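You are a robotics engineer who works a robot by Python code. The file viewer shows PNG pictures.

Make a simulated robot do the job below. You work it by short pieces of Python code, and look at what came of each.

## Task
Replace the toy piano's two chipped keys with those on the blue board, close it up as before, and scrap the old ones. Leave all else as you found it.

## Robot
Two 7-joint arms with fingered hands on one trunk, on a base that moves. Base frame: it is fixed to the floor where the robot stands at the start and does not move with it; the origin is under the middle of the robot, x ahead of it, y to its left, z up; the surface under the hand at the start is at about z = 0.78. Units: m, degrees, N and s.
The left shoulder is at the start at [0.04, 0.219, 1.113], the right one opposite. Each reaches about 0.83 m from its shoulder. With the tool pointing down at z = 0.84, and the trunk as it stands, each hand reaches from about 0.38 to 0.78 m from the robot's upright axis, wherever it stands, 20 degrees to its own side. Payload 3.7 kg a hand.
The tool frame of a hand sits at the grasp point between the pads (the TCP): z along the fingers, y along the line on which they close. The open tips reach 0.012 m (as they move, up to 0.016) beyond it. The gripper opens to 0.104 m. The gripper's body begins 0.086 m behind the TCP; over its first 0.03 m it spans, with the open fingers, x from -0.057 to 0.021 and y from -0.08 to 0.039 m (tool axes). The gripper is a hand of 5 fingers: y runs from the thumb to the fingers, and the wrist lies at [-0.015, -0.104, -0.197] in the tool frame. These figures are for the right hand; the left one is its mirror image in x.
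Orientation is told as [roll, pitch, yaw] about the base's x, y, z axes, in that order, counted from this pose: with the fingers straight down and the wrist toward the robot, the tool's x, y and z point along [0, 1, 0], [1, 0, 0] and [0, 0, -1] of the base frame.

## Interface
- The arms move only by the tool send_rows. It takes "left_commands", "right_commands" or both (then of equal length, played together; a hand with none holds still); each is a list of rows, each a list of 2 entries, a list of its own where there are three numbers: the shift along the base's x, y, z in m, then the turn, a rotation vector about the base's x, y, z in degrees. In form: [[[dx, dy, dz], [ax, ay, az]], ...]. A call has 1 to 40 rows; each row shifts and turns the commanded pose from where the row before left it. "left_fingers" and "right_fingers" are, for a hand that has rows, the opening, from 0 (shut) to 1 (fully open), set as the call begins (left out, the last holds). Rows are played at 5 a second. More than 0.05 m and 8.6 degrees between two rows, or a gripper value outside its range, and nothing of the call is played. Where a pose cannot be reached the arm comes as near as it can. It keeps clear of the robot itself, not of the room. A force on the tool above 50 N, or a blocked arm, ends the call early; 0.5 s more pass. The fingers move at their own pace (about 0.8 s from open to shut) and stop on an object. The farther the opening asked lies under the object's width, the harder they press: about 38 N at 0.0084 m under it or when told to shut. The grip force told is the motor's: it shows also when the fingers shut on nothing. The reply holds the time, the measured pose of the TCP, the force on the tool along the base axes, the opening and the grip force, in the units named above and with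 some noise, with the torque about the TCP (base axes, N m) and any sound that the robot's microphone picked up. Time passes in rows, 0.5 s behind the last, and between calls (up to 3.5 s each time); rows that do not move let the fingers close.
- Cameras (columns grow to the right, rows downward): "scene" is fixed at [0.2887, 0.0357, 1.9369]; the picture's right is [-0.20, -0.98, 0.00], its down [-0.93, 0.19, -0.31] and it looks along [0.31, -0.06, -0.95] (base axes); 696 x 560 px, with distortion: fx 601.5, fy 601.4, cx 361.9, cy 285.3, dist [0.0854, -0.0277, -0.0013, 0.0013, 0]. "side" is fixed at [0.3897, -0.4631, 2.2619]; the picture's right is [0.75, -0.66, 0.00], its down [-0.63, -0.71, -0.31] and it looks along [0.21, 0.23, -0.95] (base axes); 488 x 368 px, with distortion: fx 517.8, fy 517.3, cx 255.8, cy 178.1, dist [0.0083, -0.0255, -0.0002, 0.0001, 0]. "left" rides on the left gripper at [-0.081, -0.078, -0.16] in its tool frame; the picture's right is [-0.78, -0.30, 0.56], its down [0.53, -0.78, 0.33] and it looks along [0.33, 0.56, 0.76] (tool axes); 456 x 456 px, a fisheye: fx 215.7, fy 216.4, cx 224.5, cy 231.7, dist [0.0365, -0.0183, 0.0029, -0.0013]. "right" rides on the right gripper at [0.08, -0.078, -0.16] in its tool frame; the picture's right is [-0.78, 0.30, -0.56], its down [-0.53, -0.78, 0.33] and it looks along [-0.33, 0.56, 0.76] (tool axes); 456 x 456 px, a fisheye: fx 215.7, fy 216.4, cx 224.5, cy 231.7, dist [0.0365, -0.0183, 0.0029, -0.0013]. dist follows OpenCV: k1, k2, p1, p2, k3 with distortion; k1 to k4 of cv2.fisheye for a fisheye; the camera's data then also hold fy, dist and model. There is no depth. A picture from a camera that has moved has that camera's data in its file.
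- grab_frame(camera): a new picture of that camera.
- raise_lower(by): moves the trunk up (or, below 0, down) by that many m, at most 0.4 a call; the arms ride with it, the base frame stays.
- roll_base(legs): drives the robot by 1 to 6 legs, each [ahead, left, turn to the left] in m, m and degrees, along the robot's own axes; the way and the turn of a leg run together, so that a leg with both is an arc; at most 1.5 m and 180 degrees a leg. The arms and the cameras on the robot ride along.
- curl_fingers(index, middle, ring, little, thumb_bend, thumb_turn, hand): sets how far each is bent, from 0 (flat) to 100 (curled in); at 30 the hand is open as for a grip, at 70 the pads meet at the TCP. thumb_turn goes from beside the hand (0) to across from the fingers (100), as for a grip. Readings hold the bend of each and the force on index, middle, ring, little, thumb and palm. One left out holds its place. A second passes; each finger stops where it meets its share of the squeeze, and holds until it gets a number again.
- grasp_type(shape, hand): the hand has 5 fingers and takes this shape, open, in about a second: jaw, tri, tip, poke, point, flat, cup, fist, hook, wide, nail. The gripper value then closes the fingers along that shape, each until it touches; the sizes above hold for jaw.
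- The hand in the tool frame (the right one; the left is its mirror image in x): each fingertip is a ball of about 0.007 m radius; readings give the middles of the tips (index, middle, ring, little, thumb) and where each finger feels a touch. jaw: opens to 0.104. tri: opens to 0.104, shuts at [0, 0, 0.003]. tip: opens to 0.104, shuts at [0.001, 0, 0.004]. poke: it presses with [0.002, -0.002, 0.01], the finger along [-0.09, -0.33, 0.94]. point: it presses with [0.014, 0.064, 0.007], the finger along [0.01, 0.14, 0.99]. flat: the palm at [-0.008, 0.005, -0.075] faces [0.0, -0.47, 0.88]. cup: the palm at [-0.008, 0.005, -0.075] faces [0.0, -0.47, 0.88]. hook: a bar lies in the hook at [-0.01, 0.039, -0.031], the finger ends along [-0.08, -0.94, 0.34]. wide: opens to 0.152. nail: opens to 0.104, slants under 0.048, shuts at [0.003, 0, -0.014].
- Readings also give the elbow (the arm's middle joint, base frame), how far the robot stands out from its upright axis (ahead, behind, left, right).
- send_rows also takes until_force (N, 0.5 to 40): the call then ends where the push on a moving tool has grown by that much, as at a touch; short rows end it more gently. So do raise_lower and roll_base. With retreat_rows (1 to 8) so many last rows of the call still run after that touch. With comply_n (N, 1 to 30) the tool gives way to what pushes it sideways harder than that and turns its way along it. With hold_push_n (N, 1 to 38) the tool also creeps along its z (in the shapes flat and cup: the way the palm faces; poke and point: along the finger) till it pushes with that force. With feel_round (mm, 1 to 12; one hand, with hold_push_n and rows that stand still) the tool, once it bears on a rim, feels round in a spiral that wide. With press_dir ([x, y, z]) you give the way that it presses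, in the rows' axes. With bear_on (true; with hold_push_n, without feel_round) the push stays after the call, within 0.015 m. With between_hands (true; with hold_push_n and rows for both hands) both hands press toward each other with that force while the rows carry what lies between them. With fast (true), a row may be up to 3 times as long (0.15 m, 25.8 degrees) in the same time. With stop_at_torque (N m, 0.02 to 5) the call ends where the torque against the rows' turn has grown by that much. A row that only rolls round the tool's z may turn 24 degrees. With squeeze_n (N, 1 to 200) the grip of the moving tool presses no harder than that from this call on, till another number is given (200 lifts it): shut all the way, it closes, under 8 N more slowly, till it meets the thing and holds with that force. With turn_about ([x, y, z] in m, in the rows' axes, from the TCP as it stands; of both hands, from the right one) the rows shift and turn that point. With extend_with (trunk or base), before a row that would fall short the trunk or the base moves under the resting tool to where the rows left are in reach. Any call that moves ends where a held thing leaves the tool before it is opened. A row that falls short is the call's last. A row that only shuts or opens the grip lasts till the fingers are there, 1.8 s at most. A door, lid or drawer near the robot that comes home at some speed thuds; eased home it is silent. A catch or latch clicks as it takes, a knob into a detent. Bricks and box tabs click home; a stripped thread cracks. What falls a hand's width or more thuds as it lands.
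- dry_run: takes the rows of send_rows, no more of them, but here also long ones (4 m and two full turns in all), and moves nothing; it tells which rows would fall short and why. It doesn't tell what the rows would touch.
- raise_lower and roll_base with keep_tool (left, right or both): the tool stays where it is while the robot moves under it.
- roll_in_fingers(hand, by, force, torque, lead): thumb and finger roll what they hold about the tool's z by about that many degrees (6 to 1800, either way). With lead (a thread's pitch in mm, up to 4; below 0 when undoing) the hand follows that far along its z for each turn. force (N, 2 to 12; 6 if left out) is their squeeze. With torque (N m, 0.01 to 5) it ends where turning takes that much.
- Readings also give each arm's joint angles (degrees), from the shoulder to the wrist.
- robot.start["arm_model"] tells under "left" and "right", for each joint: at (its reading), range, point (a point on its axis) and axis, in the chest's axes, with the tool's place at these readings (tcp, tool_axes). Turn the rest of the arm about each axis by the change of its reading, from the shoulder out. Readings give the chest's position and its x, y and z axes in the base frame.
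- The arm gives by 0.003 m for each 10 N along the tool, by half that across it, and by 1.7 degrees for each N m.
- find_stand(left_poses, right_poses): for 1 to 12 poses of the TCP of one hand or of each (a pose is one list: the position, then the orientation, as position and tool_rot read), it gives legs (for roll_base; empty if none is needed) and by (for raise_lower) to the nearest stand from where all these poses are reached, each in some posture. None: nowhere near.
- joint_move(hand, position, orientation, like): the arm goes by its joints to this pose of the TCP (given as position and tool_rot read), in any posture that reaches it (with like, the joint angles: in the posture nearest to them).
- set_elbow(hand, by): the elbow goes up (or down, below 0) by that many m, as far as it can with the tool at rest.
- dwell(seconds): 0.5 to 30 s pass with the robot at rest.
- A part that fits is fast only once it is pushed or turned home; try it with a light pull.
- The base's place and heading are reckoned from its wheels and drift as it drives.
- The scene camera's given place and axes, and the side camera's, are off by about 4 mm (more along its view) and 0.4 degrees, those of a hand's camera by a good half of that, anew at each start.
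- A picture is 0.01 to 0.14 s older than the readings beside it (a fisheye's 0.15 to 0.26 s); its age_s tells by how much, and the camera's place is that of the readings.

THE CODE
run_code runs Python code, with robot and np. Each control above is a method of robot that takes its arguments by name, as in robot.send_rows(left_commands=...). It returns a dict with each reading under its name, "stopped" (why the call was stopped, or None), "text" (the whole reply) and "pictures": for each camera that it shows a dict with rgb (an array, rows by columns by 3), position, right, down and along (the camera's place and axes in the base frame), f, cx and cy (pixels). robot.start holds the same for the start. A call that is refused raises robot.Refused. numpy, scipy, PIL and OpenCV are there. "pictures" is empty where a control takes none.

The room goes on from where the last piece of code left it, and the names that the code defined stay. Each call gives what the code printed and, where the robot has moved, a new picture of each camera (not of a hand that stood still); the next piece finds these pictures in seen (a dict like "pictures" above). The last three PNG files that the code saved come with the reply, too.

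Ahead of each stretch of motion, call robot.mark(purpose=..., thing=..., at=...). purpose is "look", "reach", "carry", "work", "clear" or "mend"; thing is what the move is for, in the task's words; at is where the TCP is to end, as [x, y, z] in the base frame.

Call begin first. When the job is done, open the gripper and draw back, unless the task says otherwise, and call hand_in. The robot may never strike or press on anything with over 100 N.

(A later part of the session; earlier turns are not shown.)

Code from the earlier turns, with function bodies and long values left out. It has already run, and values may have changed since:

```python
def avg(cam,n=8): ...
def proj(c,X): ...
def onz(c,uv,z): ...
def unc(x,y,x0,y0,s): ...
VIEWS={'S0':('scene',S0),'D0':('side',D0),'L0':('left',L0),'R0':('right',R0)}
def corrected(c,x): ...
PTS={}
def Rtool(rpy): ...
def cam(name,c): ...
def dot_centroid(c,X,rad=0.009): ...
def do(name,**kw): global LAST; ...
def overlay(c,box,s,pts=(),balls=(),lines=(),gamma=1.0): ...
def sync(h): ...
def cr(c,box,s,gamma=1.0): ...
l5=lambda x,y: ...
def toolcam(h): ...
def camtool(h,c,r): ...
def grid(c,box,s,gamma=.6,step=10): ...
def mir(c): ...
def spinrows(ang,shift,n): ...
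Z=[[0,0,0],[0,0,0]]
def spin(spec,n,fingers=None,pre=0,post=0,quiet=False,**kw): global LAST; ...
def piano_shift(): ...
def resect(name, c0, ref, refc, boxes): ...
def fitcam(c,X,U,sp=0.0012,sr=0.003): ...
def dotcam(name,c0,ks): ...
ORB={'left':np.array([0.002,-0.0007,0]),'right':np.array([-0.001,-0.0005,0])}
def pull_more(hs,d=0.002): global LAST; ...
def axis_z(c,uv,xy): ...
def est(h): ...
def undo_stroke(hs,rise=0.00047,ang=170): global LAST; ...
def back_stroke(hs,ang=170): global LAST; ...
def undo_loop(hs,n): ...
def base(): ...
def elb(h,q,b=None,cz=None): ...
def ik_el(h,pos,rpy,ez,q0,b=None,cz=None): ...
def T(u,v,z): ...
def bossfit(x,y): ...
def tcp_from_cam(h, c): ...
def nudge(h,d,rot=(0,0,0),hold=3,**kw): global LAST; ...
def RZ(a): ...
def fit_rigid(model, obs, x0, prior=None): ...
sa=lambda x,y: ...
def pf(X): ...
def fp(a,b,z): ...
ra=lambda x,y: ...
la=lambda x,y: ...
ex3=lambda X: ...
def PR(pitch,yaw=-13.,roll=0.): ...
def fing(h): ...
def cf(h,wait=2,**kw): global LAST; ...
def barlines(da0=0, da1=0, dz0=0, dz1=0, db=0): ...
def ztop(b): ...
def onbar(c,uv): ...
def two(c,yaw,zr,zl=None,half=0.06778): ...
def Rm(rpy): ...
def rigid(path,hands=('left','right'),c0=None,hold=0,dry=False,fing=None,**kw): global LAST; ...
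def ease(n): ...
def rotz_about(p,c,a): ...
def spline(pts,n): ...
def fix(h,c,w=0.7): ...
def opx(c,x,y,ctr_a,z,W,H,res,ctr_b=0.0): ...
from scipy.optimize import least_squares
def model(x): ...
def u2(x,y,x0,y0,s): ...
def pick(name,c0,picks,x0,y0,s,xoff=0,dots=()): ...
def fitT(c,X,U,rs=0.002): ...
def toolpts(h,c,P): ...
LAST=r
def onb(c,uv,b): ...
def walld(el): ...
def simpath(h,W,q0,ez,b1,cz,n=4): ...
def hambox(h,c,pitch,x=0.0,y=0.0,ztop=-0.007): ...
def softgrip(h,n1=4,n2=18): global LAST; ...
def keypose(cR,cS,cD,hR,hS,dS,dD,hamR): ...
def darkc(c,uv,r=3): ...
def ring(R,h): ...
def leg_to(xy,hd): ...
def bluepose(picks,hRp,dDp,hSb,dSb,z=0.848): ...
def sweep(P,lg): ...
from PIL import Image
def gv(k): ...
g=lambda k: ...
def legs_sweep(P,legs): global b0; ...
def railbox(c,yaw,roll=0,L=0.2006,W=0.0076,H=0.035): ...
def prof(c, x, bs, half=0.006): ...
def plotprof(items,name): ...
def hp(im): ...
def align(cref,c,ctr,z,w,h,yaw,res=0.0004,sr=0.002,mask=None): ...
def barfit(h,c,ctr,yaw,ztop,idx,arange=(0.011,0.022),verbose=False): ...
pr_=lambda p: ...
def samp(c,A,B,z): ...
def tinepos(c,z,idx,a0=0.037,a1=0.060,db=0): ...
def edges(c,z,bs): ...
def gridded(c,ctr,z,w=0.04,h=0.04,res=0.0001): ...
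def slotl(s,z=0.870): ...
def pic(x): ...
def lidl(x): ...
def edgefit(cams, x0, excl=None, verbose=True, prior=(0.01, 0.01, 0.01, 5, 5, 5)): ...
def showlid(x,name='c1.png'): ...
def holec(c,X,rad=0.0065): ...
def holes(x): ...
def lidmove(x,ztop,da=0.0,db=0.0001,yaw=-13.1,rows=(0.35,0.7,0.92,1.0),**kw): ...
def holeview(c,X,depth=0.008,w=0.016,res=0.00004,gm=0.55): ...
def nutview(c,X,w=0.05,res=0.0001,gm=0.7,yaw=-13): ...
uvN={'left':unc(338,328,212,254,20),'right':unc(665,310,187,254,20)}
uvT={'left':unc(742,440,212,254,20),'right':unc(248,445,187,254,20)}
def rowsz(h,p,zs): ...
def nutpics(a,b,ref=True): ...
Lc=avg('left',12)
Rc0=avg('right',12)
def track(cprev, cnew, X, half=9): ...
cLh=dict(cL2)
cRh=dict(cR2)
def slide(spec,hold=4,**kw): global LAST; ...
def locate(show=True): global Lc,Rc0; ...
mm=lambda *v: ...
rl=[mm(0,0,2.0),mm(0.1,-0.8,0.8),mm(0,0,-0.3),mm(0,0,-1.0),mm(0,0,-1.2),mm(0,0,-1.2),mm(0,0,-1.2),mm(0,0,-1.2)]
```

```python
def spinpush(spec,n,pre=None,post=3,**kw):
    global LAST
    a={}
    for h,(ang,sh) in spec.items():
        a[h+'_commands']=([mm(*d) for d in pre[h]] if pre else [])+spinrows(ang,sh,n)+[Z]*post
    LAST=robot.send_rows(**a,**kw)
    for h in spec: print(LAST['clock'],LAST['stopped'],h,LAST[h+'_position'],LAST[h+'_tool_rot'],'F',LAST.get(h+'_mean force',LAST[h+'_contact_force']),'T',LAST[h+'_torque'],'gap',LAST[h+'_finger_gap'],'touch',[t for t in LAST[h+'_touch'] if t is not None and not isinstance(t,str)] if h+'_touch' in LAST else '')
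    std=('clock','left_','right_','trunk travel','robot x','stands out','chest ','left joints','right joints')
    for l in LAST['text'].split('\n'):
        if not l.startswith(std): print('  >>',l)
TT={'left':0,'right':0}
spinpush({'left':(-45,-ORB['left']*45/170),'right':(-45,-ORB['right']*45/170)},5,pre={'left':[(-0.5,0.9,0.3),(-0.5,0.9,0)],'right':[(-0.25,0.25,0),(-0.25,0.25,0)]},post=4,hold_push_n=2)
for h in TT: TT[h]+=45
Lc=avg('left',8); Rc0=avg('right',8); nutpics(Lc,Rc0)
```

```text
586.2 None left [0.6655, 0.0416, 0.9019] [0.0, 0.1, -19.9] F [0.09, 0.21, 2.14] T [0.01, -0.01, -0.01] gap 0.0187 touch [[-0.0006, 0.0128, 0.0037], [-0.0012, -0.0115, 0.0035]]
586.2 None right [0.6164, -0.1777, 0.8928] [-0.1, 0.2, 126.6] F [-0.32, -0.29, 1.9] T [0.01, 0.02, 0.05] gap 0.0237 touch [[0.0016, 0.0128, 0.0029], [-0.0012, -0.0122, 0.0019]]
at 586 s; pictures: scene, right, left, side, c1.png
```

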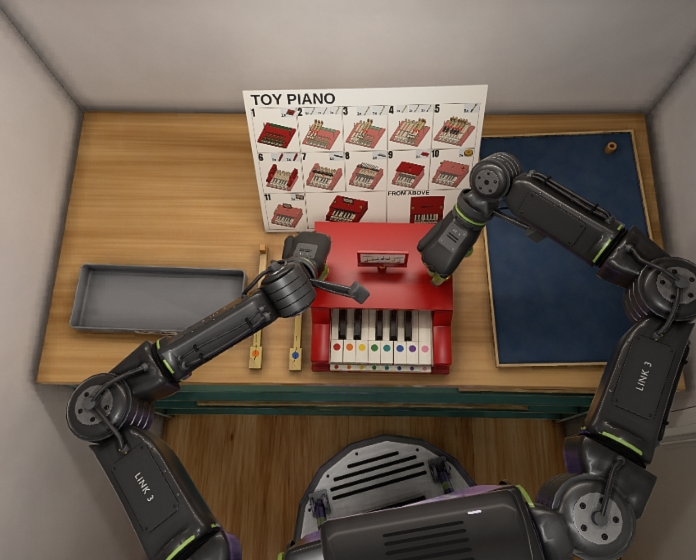

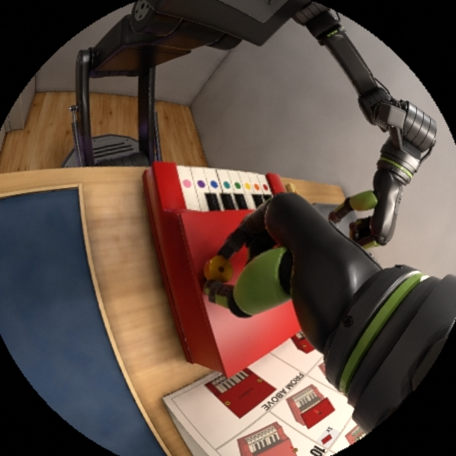

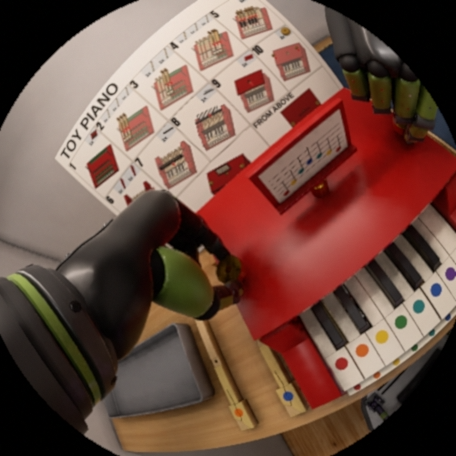

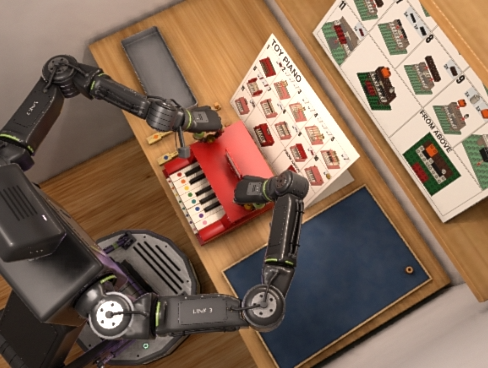

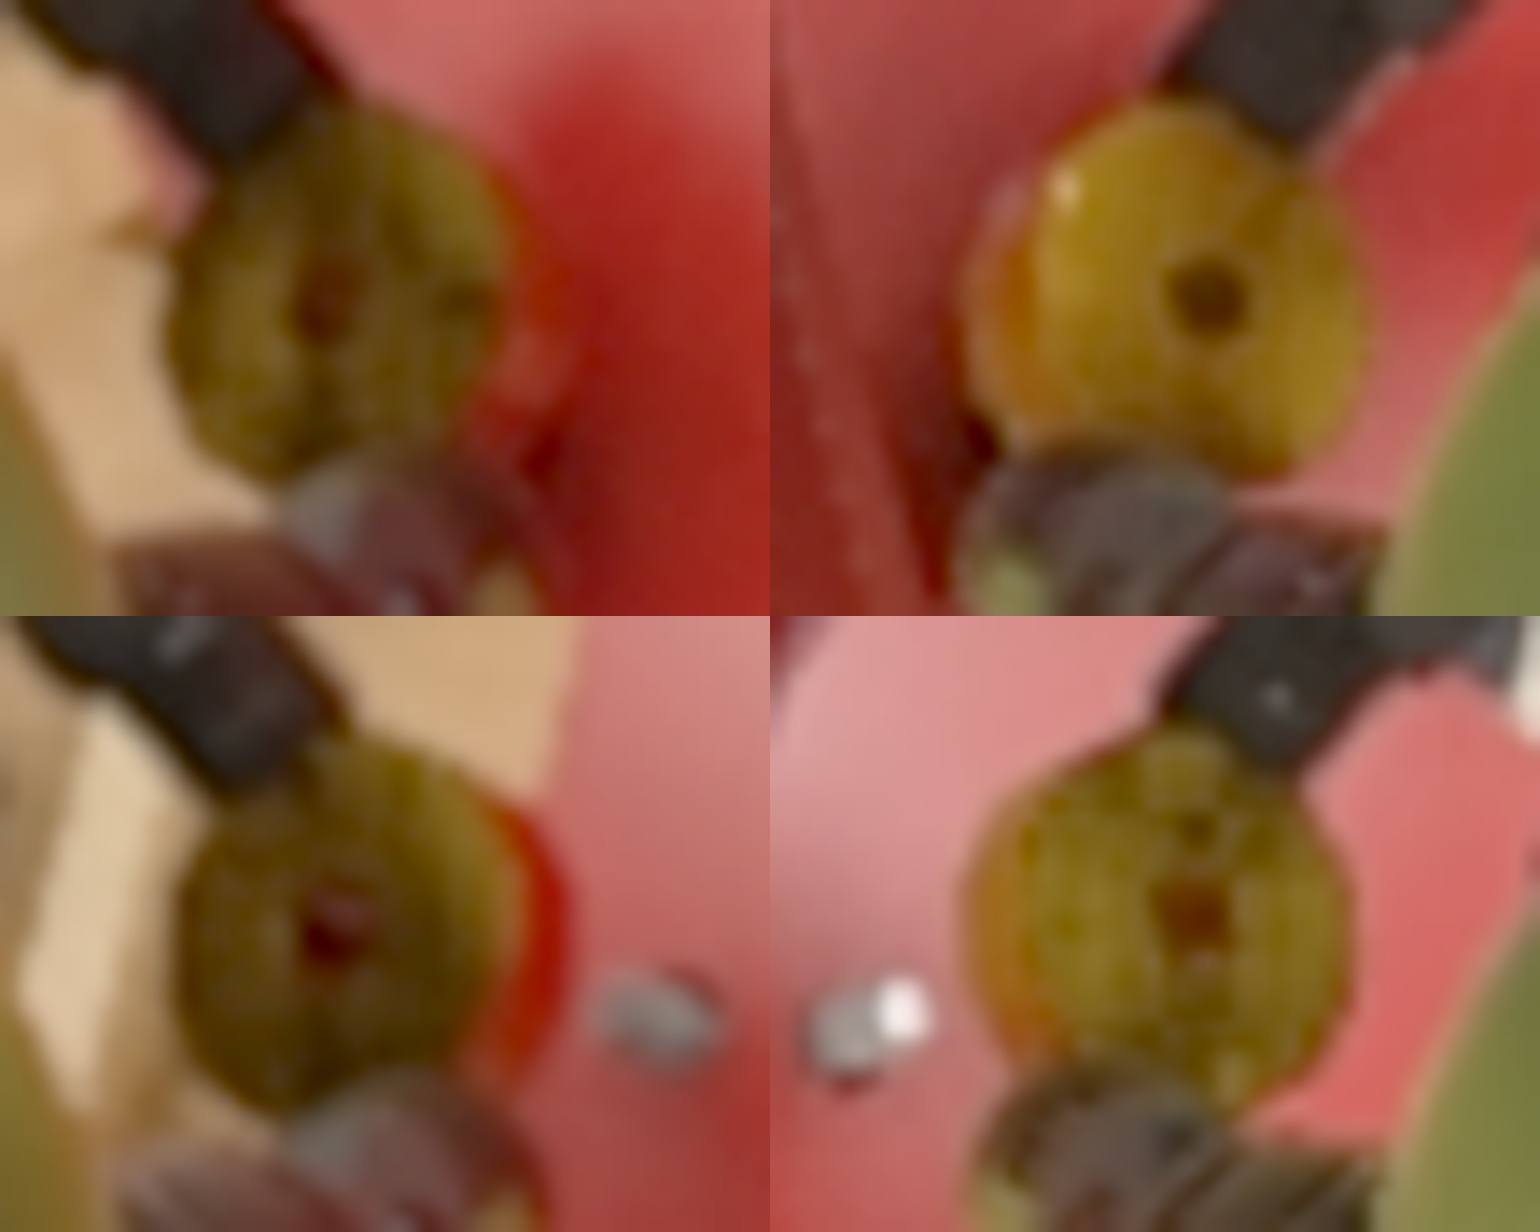

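```python
Lc=avg('left',14); VIEWS['L65']=('left',Lc)
DOTS=['red','yellow','green','teal','purple','pink']
# bundle: left-camera views, shared points
views={'L64':gv('L64'),'L65':Lc,'L63':gv('L63'),'L58':gv('L58')}
cs={k:cam('left',v) for k,v in views.items()}
ims=[];org={}
for k,key,half in(('L64','studL',8),('L63','studL',16),('L58','studL',8),('L63','lidBL',10),('L63','lidFL',10),('L65','lidBL',10),('L65','lidFL',10),('L65','lidBR',10)):
    u=proj(cs[k],PTS[key])[0]; x0,y0=int(u[0])-half,int(u[1])-half; org[(k,key)]=(x0,y0,200/half); ims.append(overlay(cs[k],(x0,y0,x0+2*half,y0+2*half),200/half,gamma=0.7))
print(org)
Image.fromarray(np.concatenate([np.concatenate(ims[:4],1),np.concatenate(ims[4:],1)],0)).save('c1.png')
Image.fromarray(np.concatenate([cr(Lc,(212,254,247,285),22,0.5),cr(gv('L64'),(212,254,247,285),22,0.5)],1)).save('c2.png')
```

```text
{('L64', 'studL'): (239, 267, 25.0), ('L63', 'studL'): (258, 142, 12.5), ('L58', 'studL'): (245, 290, 25.0), ('L63', 'lidBL'): (191, 97, 20.0), ('L63', 'lidFL'): (313, 326, 20.0), ('L65', 'lidBL'): (183, 204, 20.0), ('L65', 'lidFL'): (243, 329, 20.0), ('L65', 'lidBR'): (332, 76, 20.0)}
at 586 s; pictures: c1.png, c2.png
```

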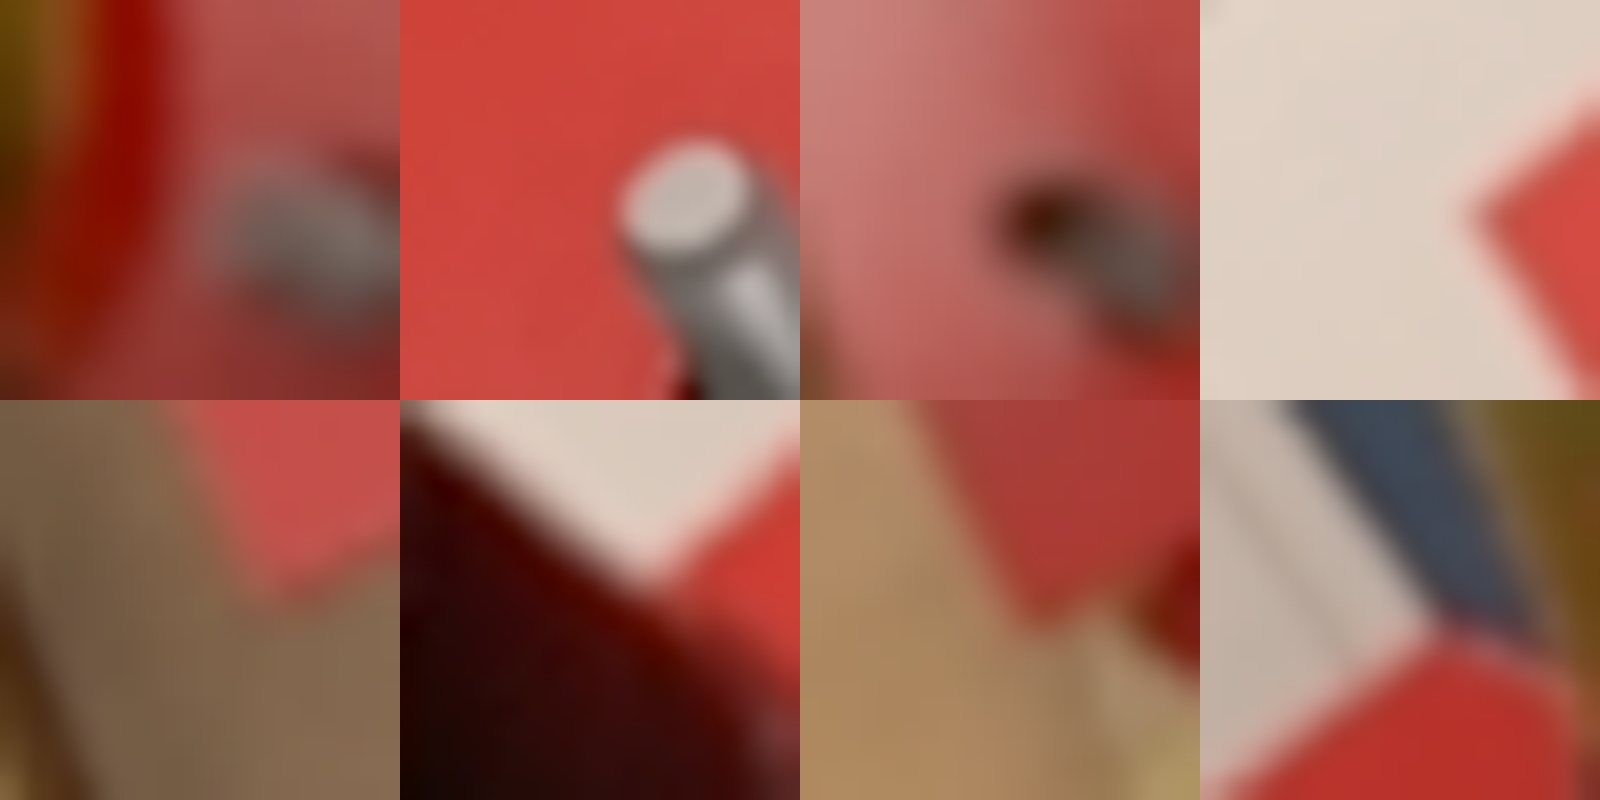

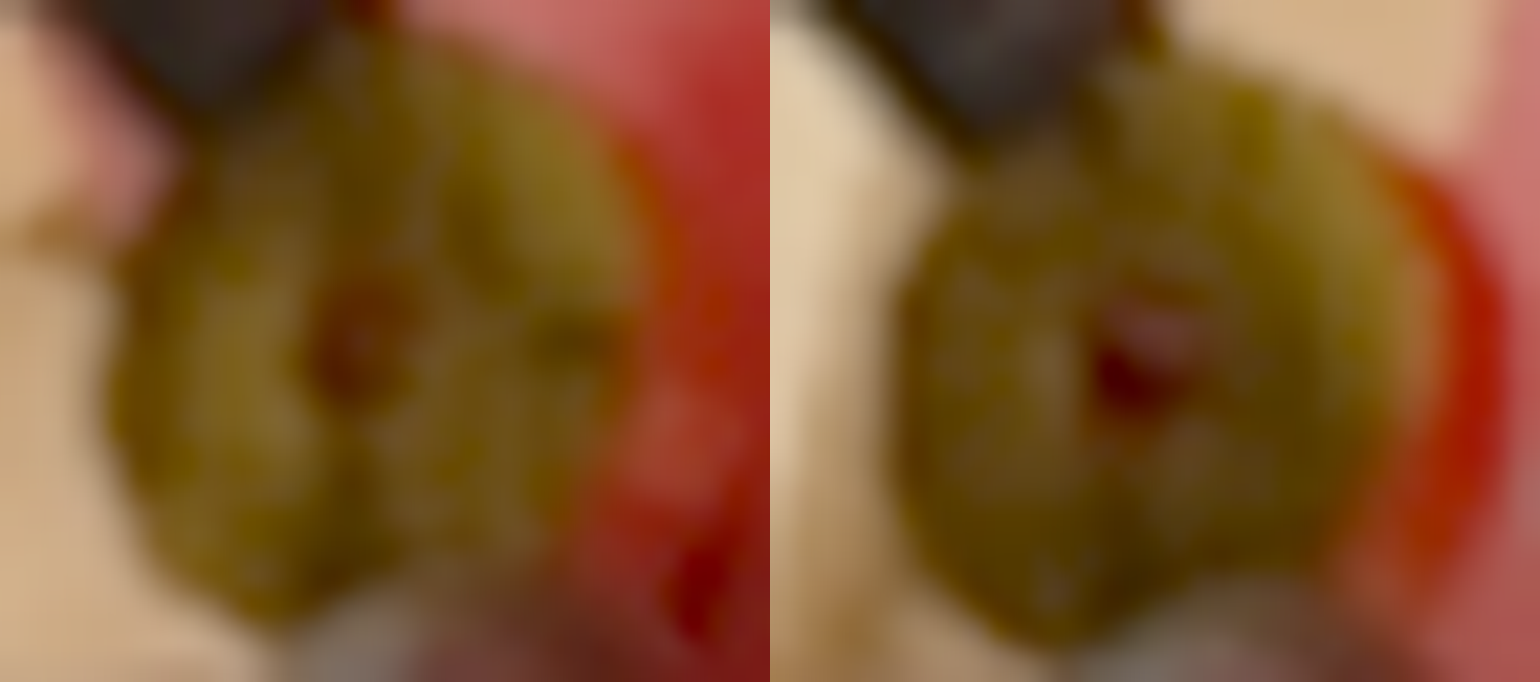

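```python
pk={('L64','studL'):(255,215),('L63','studL'):(286,196),('L58','studL'):(243,220),('L63','lidBL'):(272,216),('L63','lidFL'):(268,218),('L65','lidFL'):(232,250),('L65','lidBR'):(242,212)}
OB=[(k,key,unc(*v,*org[(k,key)])) for (k,key),v in pk.items()]
OB+=[('L64','lidBL',unc(186,150,248,182,16)),('L64','lidFL',unc(168,158,216,320,16))]
for k,ds in(('L64',DOTS[:5]),('L65',DOTS[:5]),('L58',DOTS)):
    for dn_ in ds: OB.append((k,dn_,dot_centroid(cs[k],PTS[dn_])))
keys=sorted({o_[1] for o_ in OB}); vk=list(cs)
def fb_(x):
    C={k:corrected(cs[k],x[6*i:6*i+6]) for i,k in enumerate(vk)}; Pn={k:PTS[k]+x[24+3*i:27+3*i] for i,k in enumerate(keys)}
    r=[(proj(C[k],Pn[key])[0]-uv)/(0.15 if key in DOTS else 0.35) for k,key,uv in OB]
    r.append(x[:24]/np.tile([0.0015]*3+[0.002]*3,4)); r.append(x[24:]/np.repeat([0.0003 if k in DOTS else 0.0012 if k!='studL' else 0.003 for k in keys],3))
    return np.concatenate(r),C,Pn
s=least_squares(lambda x:fb_(x)[0],np.zeros(24+3*len(keys)),x_scale=1e-3,loss='soft_l1'); rr,C,Pn=fb_(s.x)
print('rms',np.sqrt(np.mean(rr[:2*len(OB)]**2)),'stud',np.round(Pn['studL'],4))
uN=unc(362,335,212,254,22); p,o=tcp_from_cam('left',C['L65']); print('TCP',np.round(p,4),'hover TCP',np.round(tcp_from_cam('left',C['L64'])[0],4))
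for hh in(0.011,0.012,0.013):
    N=onz(C['L65'],uN,Pn['studL'][2]+hh); print(hh,'stud - nut',np.round((Pn['studL']-N)[:2]*1e3,2),'nut in tool',np.round(Rtool(o).T@(N-p)*1e3,1))
p4,o4=tcp_from_cam('left',C['L64']); N=onz(C['L64'],uvN['left'],Pn['studL'][2]+0.012+0.0263); print('hover: stud - nut',np.round((Pn['studL']-N)[:2]*1e3,2),'nut in tool',np.round(Rtool(o4).T@(N-p4)*1e3,1))
```

```text
rms 1.8035911914649652 stud [0.6673 0.043  0.8882]
TCP [0.666  0.0432 0.8999] hover TCP [0.6668 0.0449 0.9261]
0.011 stud - nut [1.35 0.11] nut in tool [-0.4  0.1  0.7]
0.012 stud - nut [1.98 0.41] nut in tool [-0.9 -0.4 -0.3]
0.013 stud - nut [2.61 0.71] nut in tool [-1.3 -0.9 -1.3]
hover: stud - nut [ 1.67 -0.35] nut in tool [-1.  -1.7 -0.5]
at 586 s; pictures: none, as the robot has not moved
```

```python
rl=[mm(0,0,2.2),mm(0.8,0.1,0.8),mm(0.8,0.15,0),mm(0,0,-0.8),mm(0,0,-1.2),mm(0,0,-1.2),mm(0,0,-1.2),mm(0,0,-1.2),mm(0,0,-1.2)]
r=do('send_rows',left_commands=rl+[Z]*3,until_force=3.5)
def loc2(show=True):
    global Lc
    Lc=avg('left',10); c=cam('left',Lc); ch=C['L65']; ks=DOTS[:5]+['lidFL','lidBR']
    tr=[track(ch,c,Pn[k]) for k in ks]; c2=dict(c); c2.update({k:ch[k] for k in('right','down','along')}); c2=fitcam(c2,[Pn[k] for k in ks],[t[0] for t in tr],sp=0.003,sr=0.001)
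    print('rms',round(c2['rms'],2),'moved',np.round((tcp_from_cam('left',c2)[0]-tcp_from_cam('left',ch)[0])*1e3,1))
    Image.fromarray(np.concatenate([cr(Lc,(212,254,247,285),22,0.5),cr(gv('L65'),(212,254,247,285),22,0.5)],1)).save('c2.png')
loc2()
```

```text
t 588.6 stopped: stopped in row 9 (left hand): the force on the tool changed by as much as was asked; the commanded pose now lies on the row's line, as far along as the tool got
  left [0.666, 0.0418, 0.9017] [0.0, 0.1, -19.9] F [0.2, 0.6, 1.3] T [-0.01, -0.06, -0.02] gap 0.0189 grip 9.6 ff [10.4, 0.0, 0.0, 0.1, 10.4, 0.1]
    q [81.2, 27.1, -81.7, 101.9, 53.9, -72.6, 53.9] elbow(tab) [0.372 0.452 1.073] chest z 1.1152
  >> left_touch: [[-0.0001, 0.0113, 0.0042], -, -, -, [0.0001, -0.0127, 0.0039]]
  >> right_touch: [[0.0012, 0.0128, 0.0038], -, -, -, [-0.0021, -0.0123, 0.0019]]
  >> left joints allow a turn about the tool's z of: [130.0, -150.0]
  >> stopped in row 9 (left hand): the force on the tool changed by as much as was asked; the commanded pose now lies on the row's line, as far along as the tool got
rms 0.11 moved [ 1.8 -0.1 -0.1]
at 589 s; pictures: scene, side, c2.png
```

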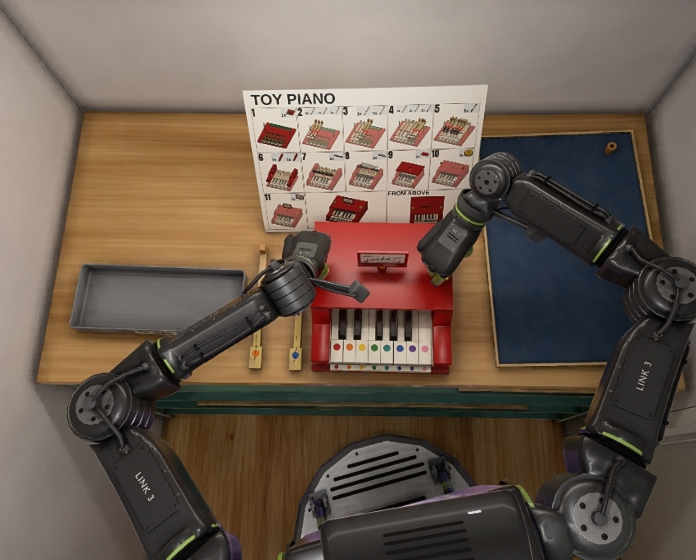

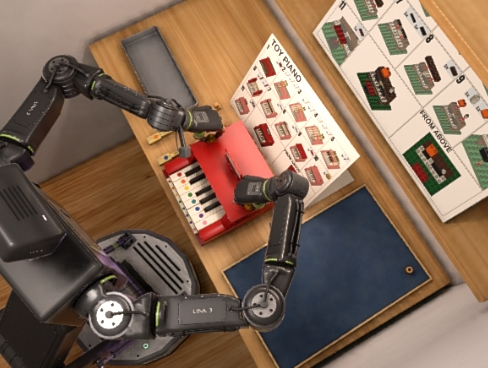

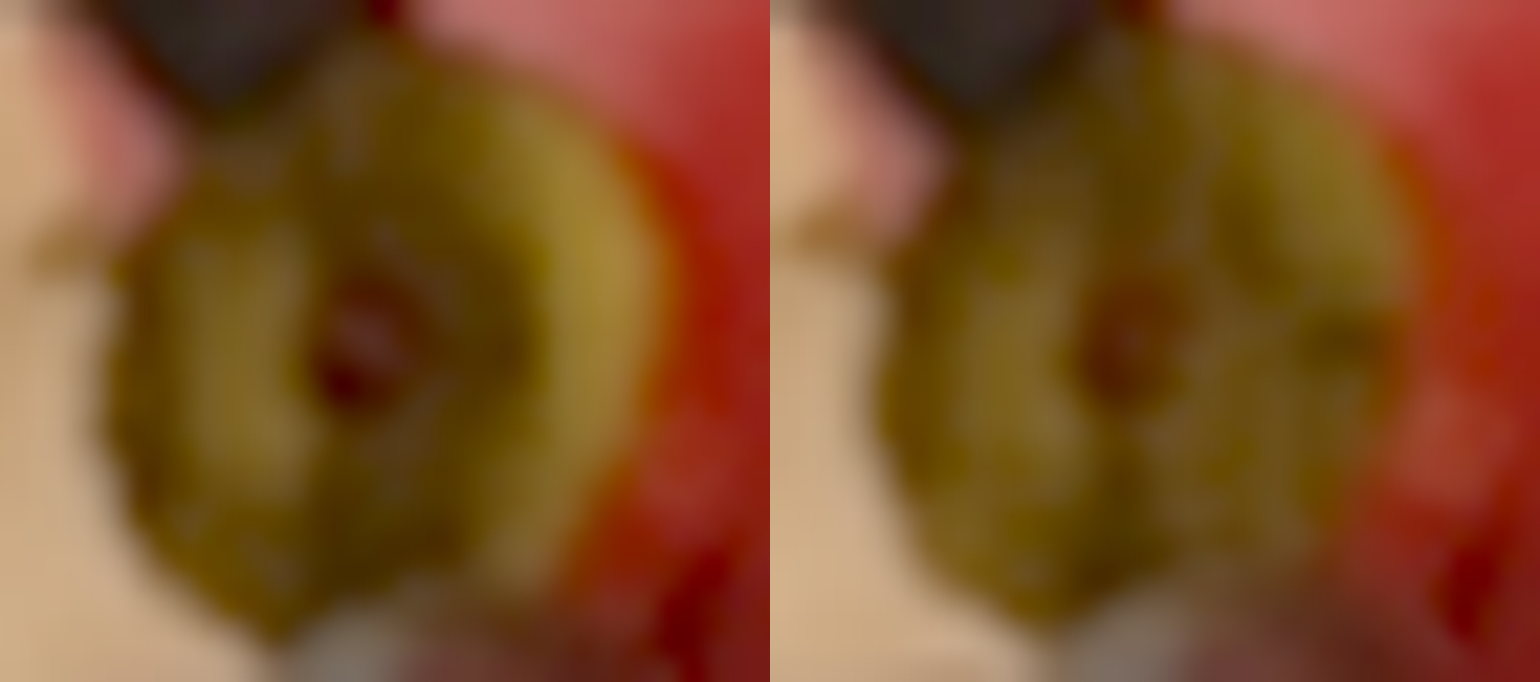

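```python
slide({'left':[(0.02,0.26)]*8},hold=5,hold_push_n=2)
print(LAST['left_touch']); loc2()
```

```text
591.4 None left [0.6662, 0.0451, 0.9021] [0.6662 0.0451 0.9021] F [0.04, -0.62, 1.69] T [-0.01, -0.01, 0.04] gap 0.0189
[[-0.0011, 0.0124, 0.0038], None, None, None, [-0.0014, -0.0131, 0.0028]]
rms 0.28 moved [ 2.   3.1 -0.3]
at 591 s; pictures: scene, side, c2.png
```

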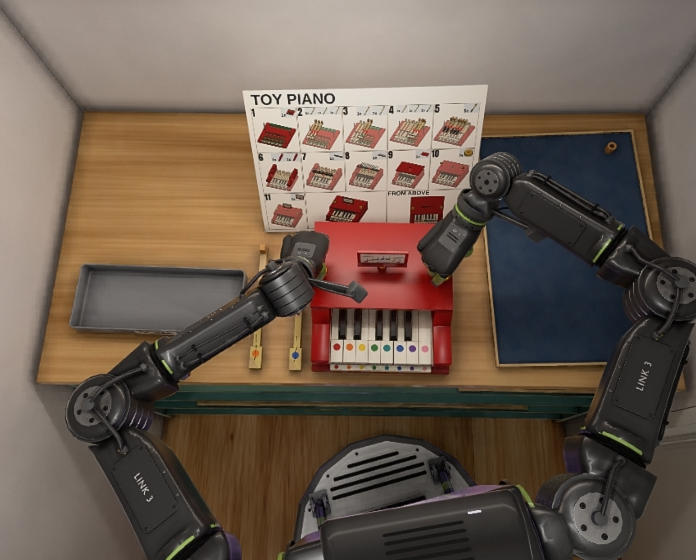

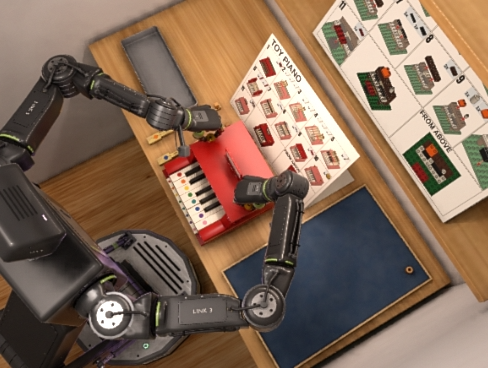

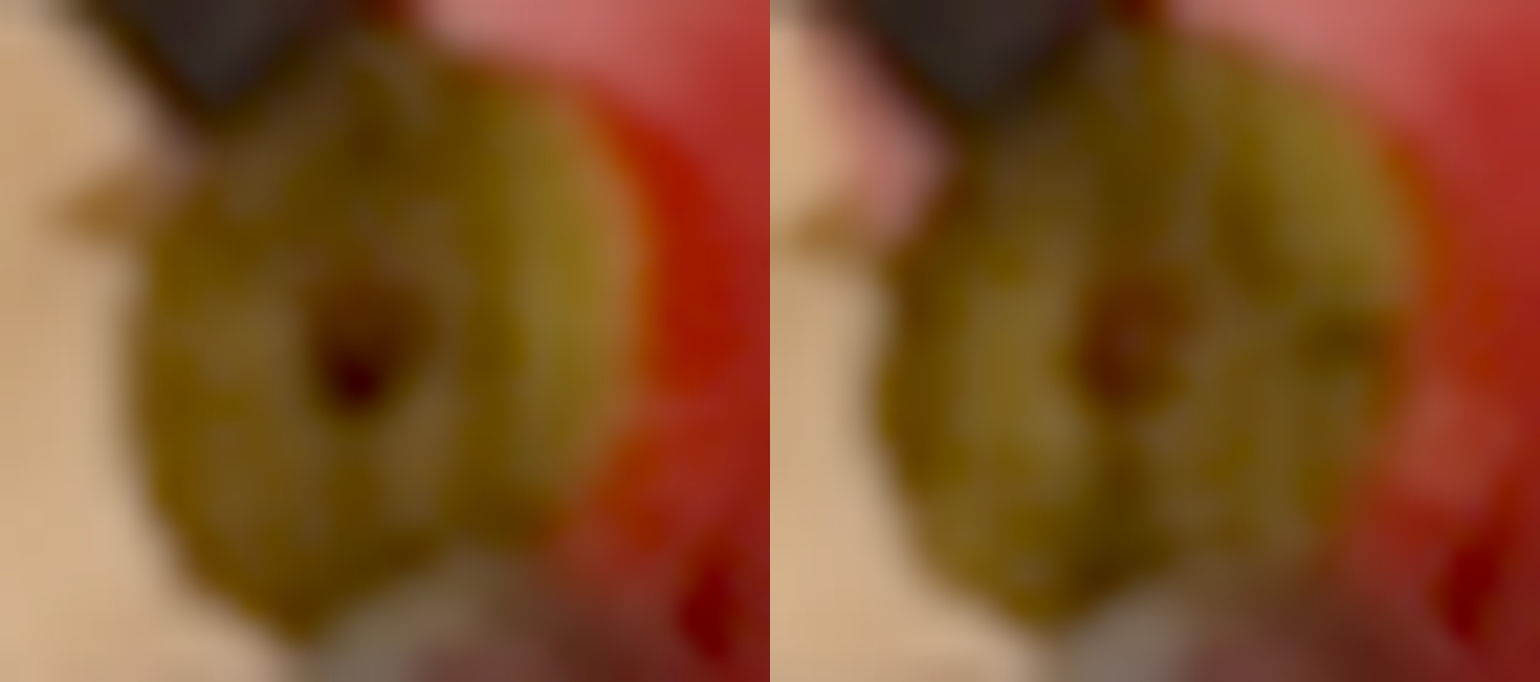

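```python
robot.mark(purpose='mend',thing='left lid nut',at=[0.667,0.043,0.895])
xh=Rm([0,0,-20]).apply([0,1,0]); yh=Rm([0,0,-20]).apply([1,0,0]); zh=np.array([0,0,1.])
def row(x=0,y=0,z=0,pitch=0,yaw=0): return [list(map(float,(x*xh+y*yh+z*zh)/1e3)),list(map(float,pitch*xh+yaw*zh))]
rl=[row(x=-0.8),row(x=-0.7),row(z=2.2),row(x=0.5,y=-0.45,z=0.8,pitch=-3.5),row(x=0.4,y=-0.45,pitch=-3.5),row(pitch=-1,z=-0.8),row(z=-1.0),row(z=-0.9)]
r=do('send_rows',left_commands=rl+[Z]*2,turn_about=[0,0,-0.012])
Lc=avg('left',8); L66=Lc
Image.fromarray(np.concatenate([cr(Lc,(212,254,247,285),22,0.5),cr(gv('L65'),(212,254,247,285),22,0.5)],1)).save('c2.png')
c=dotcam('left',Lc,DOTS[:5]); c5=dotcam('left',gv('L65'),DOTS[:5])
def nutbottom(c): p,o=tcp_from_cam('left',c); return p+Rtool(o)@np.array([-0.0004,0,0.012])
d=nutbottom(c)-nutbottom(c5); print('bottom moved since L65 (tool x,y,z)',np.round([d@xh*1e3,d@yh*1e3,d[2]*1e3],1),tcp_from_cam('left',c)[1])
```

```text
t 593.5 stopped: None
  left [0.6641, 0.0445, 0.9012] [0.0, -7.8, -20.0] F [0.4, -0.5, -0.5] T [0.02, 0.04, 0.01] gap 0.0189 grip 10.4 ff [9.9, 0.0, 0.0, 0.0, 9.9, 0.0]
    q [78.3, 30.8, -81.9, 109.1, 43.4, -69.6, 59.4] elbow(tab) [0.354 0.467 1.063] chest z 1.1152
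  >> left_mean force: [-0.17, 0.07, -0.54]
  >> left_touch: [[-0.001, 0.0115, 0.004], -, -, -, [-0.001, -0.0135, 0.0033]]
  >> right_mean force: [0.34, 0.63, 0.83]
  >> right_touch: [[0.0011, 0.0129, 0.003], -, -, -, [-0.0006, -0.0123, 0.0019]]
  >> left joints allow a turn about the tool's z of: [200.0, -130.0]
bottom moved since L65 (tool x,y,z) [2.2 0.5 1.3] [ -0.0227  -7.7646 -20.029 ]
at 594 s; pictures: scene, left, side, c2.png
```

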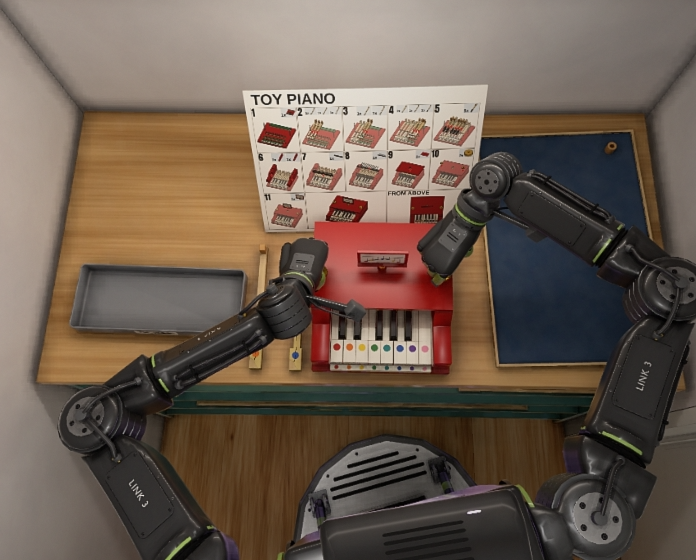

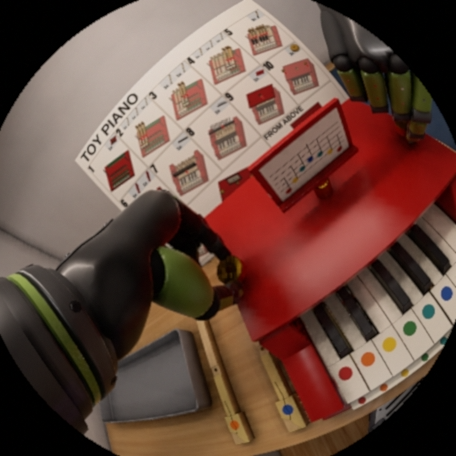

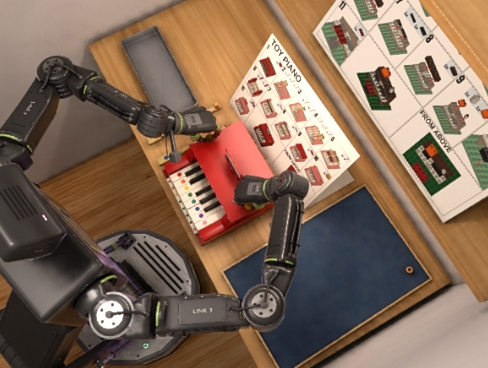

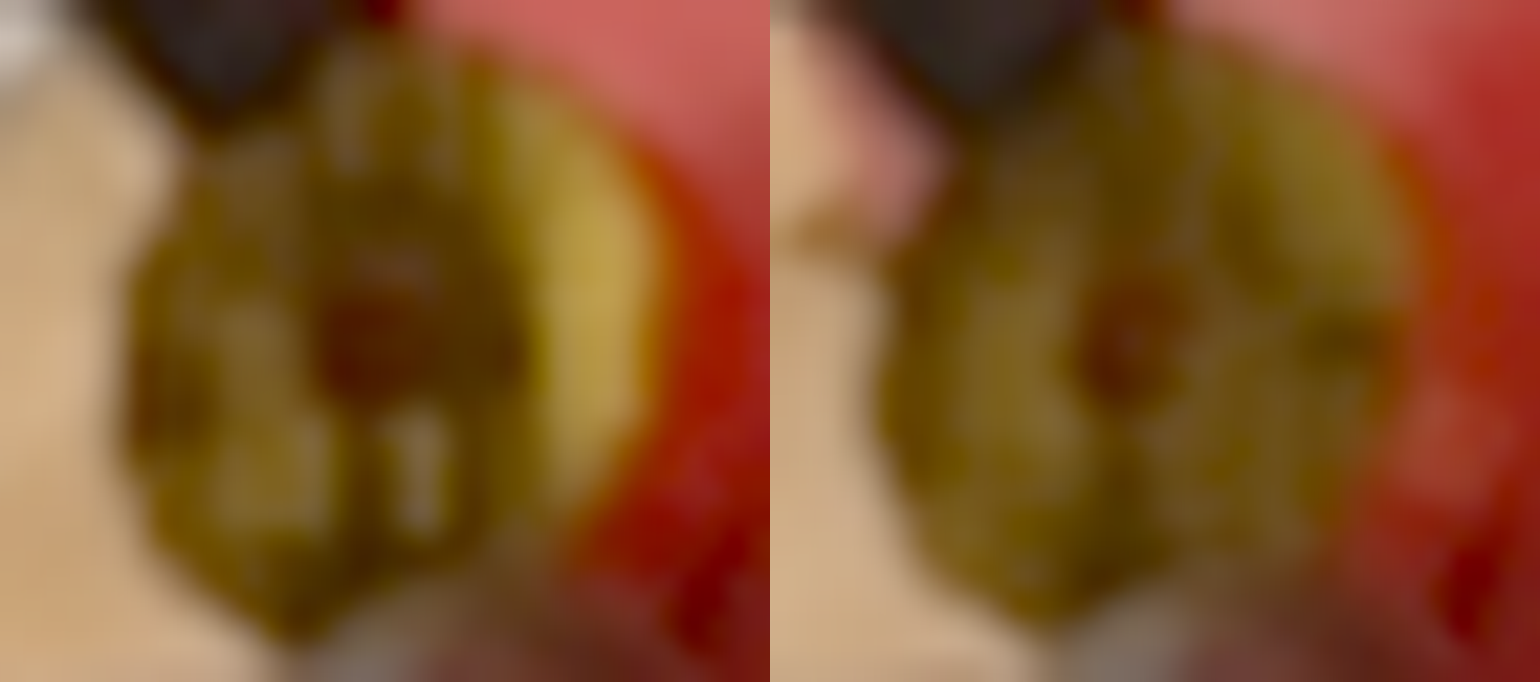

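```python
rl=[row(z=-0.8),row(z=-0.5),Z]+[row(y=0.3)]*8
r=do('send_rows',left_commands=rl+[Z]*4,hold_push_n=1.5)
Lc=avg('left',8)
Image.fromarray(np.concatenate([cr(Lc,(212,254,247,285),22,0.5),cr(L66,(212,254,247,285),22,0.5)],1)).save('c2.png')
c=dotcam('left',Lc,DOTS[:5]); d=nutbottom(c)-nutbottom(c5); print('bottom moved since L65 (tool x,y,z)',np.round([d@xh*1e3,d@yh*1e3,d[2]*1e3],1),tcp_from_cam('left',c)[1])
```

```text
t 596.8 stopped: None
  left [0.6672, 0.0446, 0.8978] [0.0, -7.8, -20.0] F [0.0, 0.1, 0.0] T [0.02, 0.0, 0.01] gap 0.0189 grip 10.0 ff [9.7, 0.1, 0.1, 0.0, 9.7, 0.0]
    q [77.9, 30.5, -82.0, 108.4, 43.1, -69.2, 59.1] elbow(tab) [0.353 0.467 1.06 ] chest z 1.1152
  >> left_mean force: [0.61, -0.34, -0.08]
  >> left_touch: [[-0.0009, 0.0121, 0.0036], -, -, -, [-0.0014, -0.013, 0.0035]]
  >> right_mean force: [-0.08, 0.91, 0.54]
  >> right_touch: [[0.0011, 0.0124, 0.0045], -, -, -, [-0.0003, -0.0122, 0.0022]]
  >> left joints allow a turn about the tool's z of: [190.0, -130.0]
Traceback (most recent call last):
  File "code236", line 5, in <module>
    c=dotcam('left',Lc,DOTS[:5]); d=nutbottom(c)-nutbottom(c5); print('bottom moved since L65 (tool x,y,z)',np.round([d@xh*1e3,d@yh*1e3,d[2]*1e3],1),tcp_from_cam('left',c)[1])
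  File "code30", line 21, in dotcam
    c=cam(name,c0); return fitcam(c,[PTS[k] for k in ks],[dot_centroid(c,PTS[k]) for k in ks])
                           ~~~~~~^^^^^^^^^^^^^^^^^^^^^^^^^^^^^^^^^^^^^^^^^^^^^^^^^^^^^^^^^^^^^
  File "code30", line 19, in fitcam
    s=least_squares(f,np.zeros(6),x_scale=1e-3,loss='soft_l1'); d=corrected(c,s.x); d['n']=len(X); d['rms']=float(np.sqrt(np.mean((proj(d,X)-np.array(U))**2))); return d
ValueError: Residuals are not finite in the initial point.
at 597 s; pictures: scene, left, side, c2.png
```

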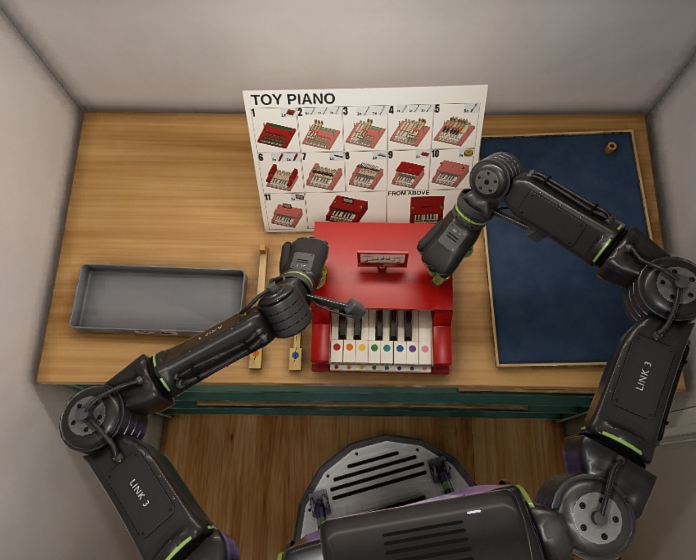

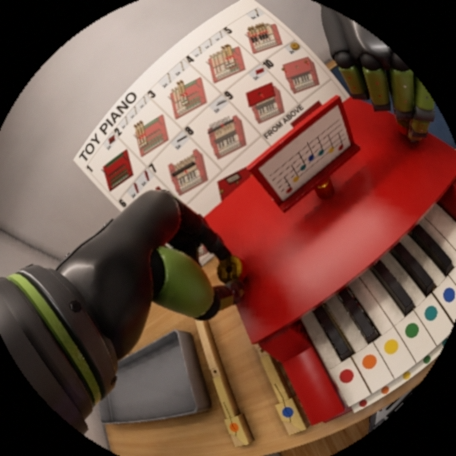

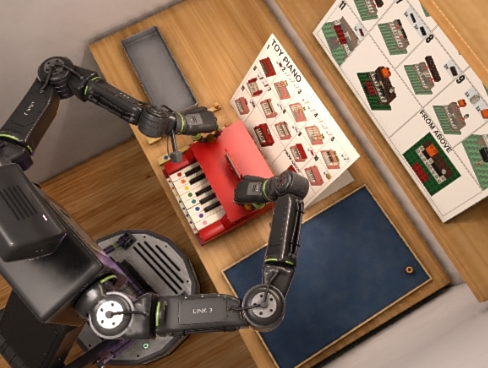

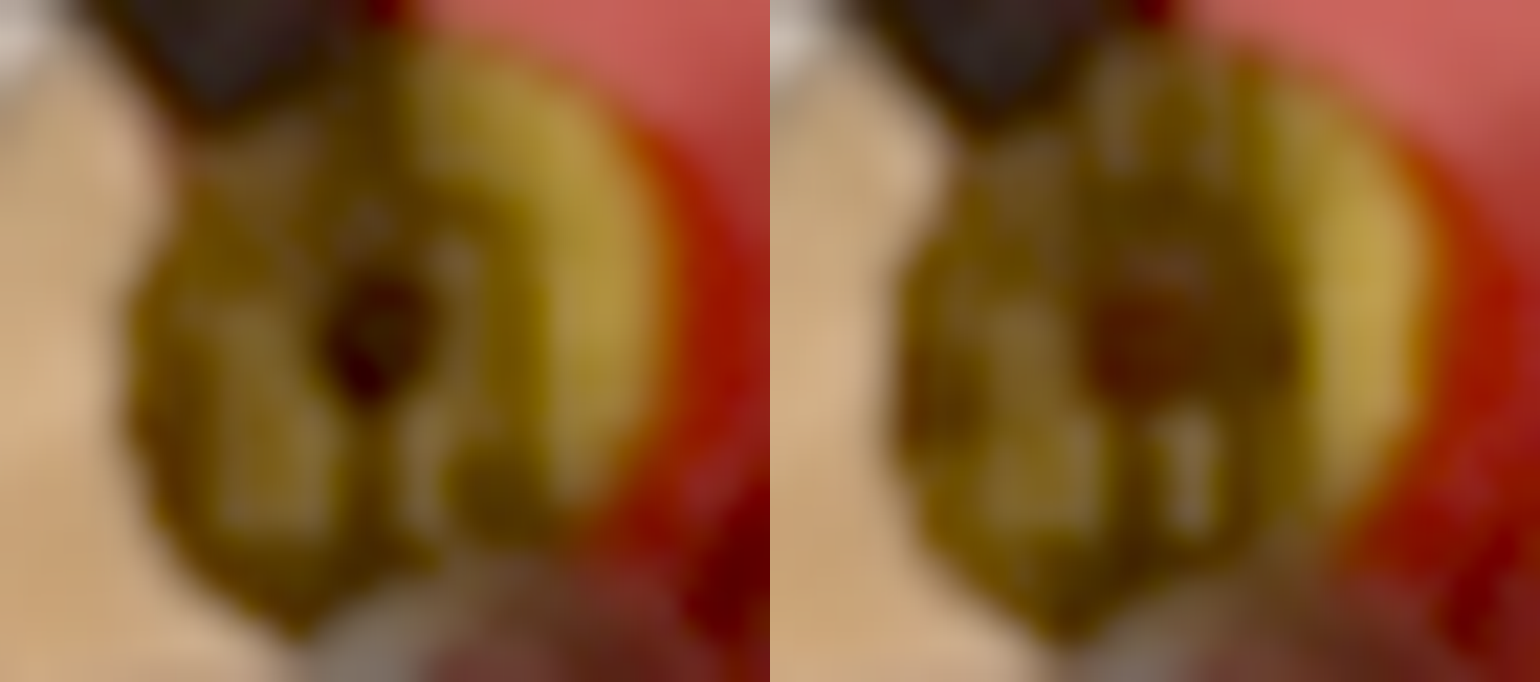

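```python
robot.mark(purpose='work',thing='the two lid nuts',at=[float(x) for x in fp(0,0.1117,0.891)])
rl=[row(pitch=2,y=0.15),row(pitch=3,y=0.1,z=-0.4),row(pitch=3,z=-0.6),row(z=-0.8),row(z=-0.8)]
r=do('send_rows',left_commands=rl+[Z]*6,hold_push_n=2,turn_about=[0.001,-0.0004,-0.010])
Lc=avg('left',8); Rc0=avg('right',8); nutpics(Lc,Rc0)
c=dotcam('left',Lc,DOTS[:4]); print(tcp_from_cam('left',c))
```

```text
t 599.2 stopped: None
  left [0.6689, 0.0438, 0.8943] [0.1, 0.1, -20.1] F [-0.6, 1.0, 0.1] T [-0.01, -0.01, 0.02] gap 0.0193 grip 10.2 ff [9.5, 0.0, 0.0, 0.0, 10.5, 0.1]
    q [80.0, 27.0, -81.5, 101.5, 52.8, -72.3, 53.5] elbow(tab) [0.368 0.451 1.07 ] chest z 1.1152
  >> left_mean force: [-0.55, 0.76, 2.6]
  >> left_touch: [[-0.0017, 0.0125, 0.0047], -, -, -, [-0.0007, -0.0127, 0.0036]]
  >> right_mean force: [1.02, 1.2, 0.45]
  >> right_touch: [[0.0014, 0.0131, 0.0039], -, -, -, [-0.0001, -0.0121, 0.0022]]
  >> left joints allow a turn about the tool's z of: [130.0, -150.0]
(array([0.6702, 0.0447, 0.8947]), array([  0.122 ,   0.0954, -19.8676]))
at 599 s; pictures: scene, left, side, c1.png
```

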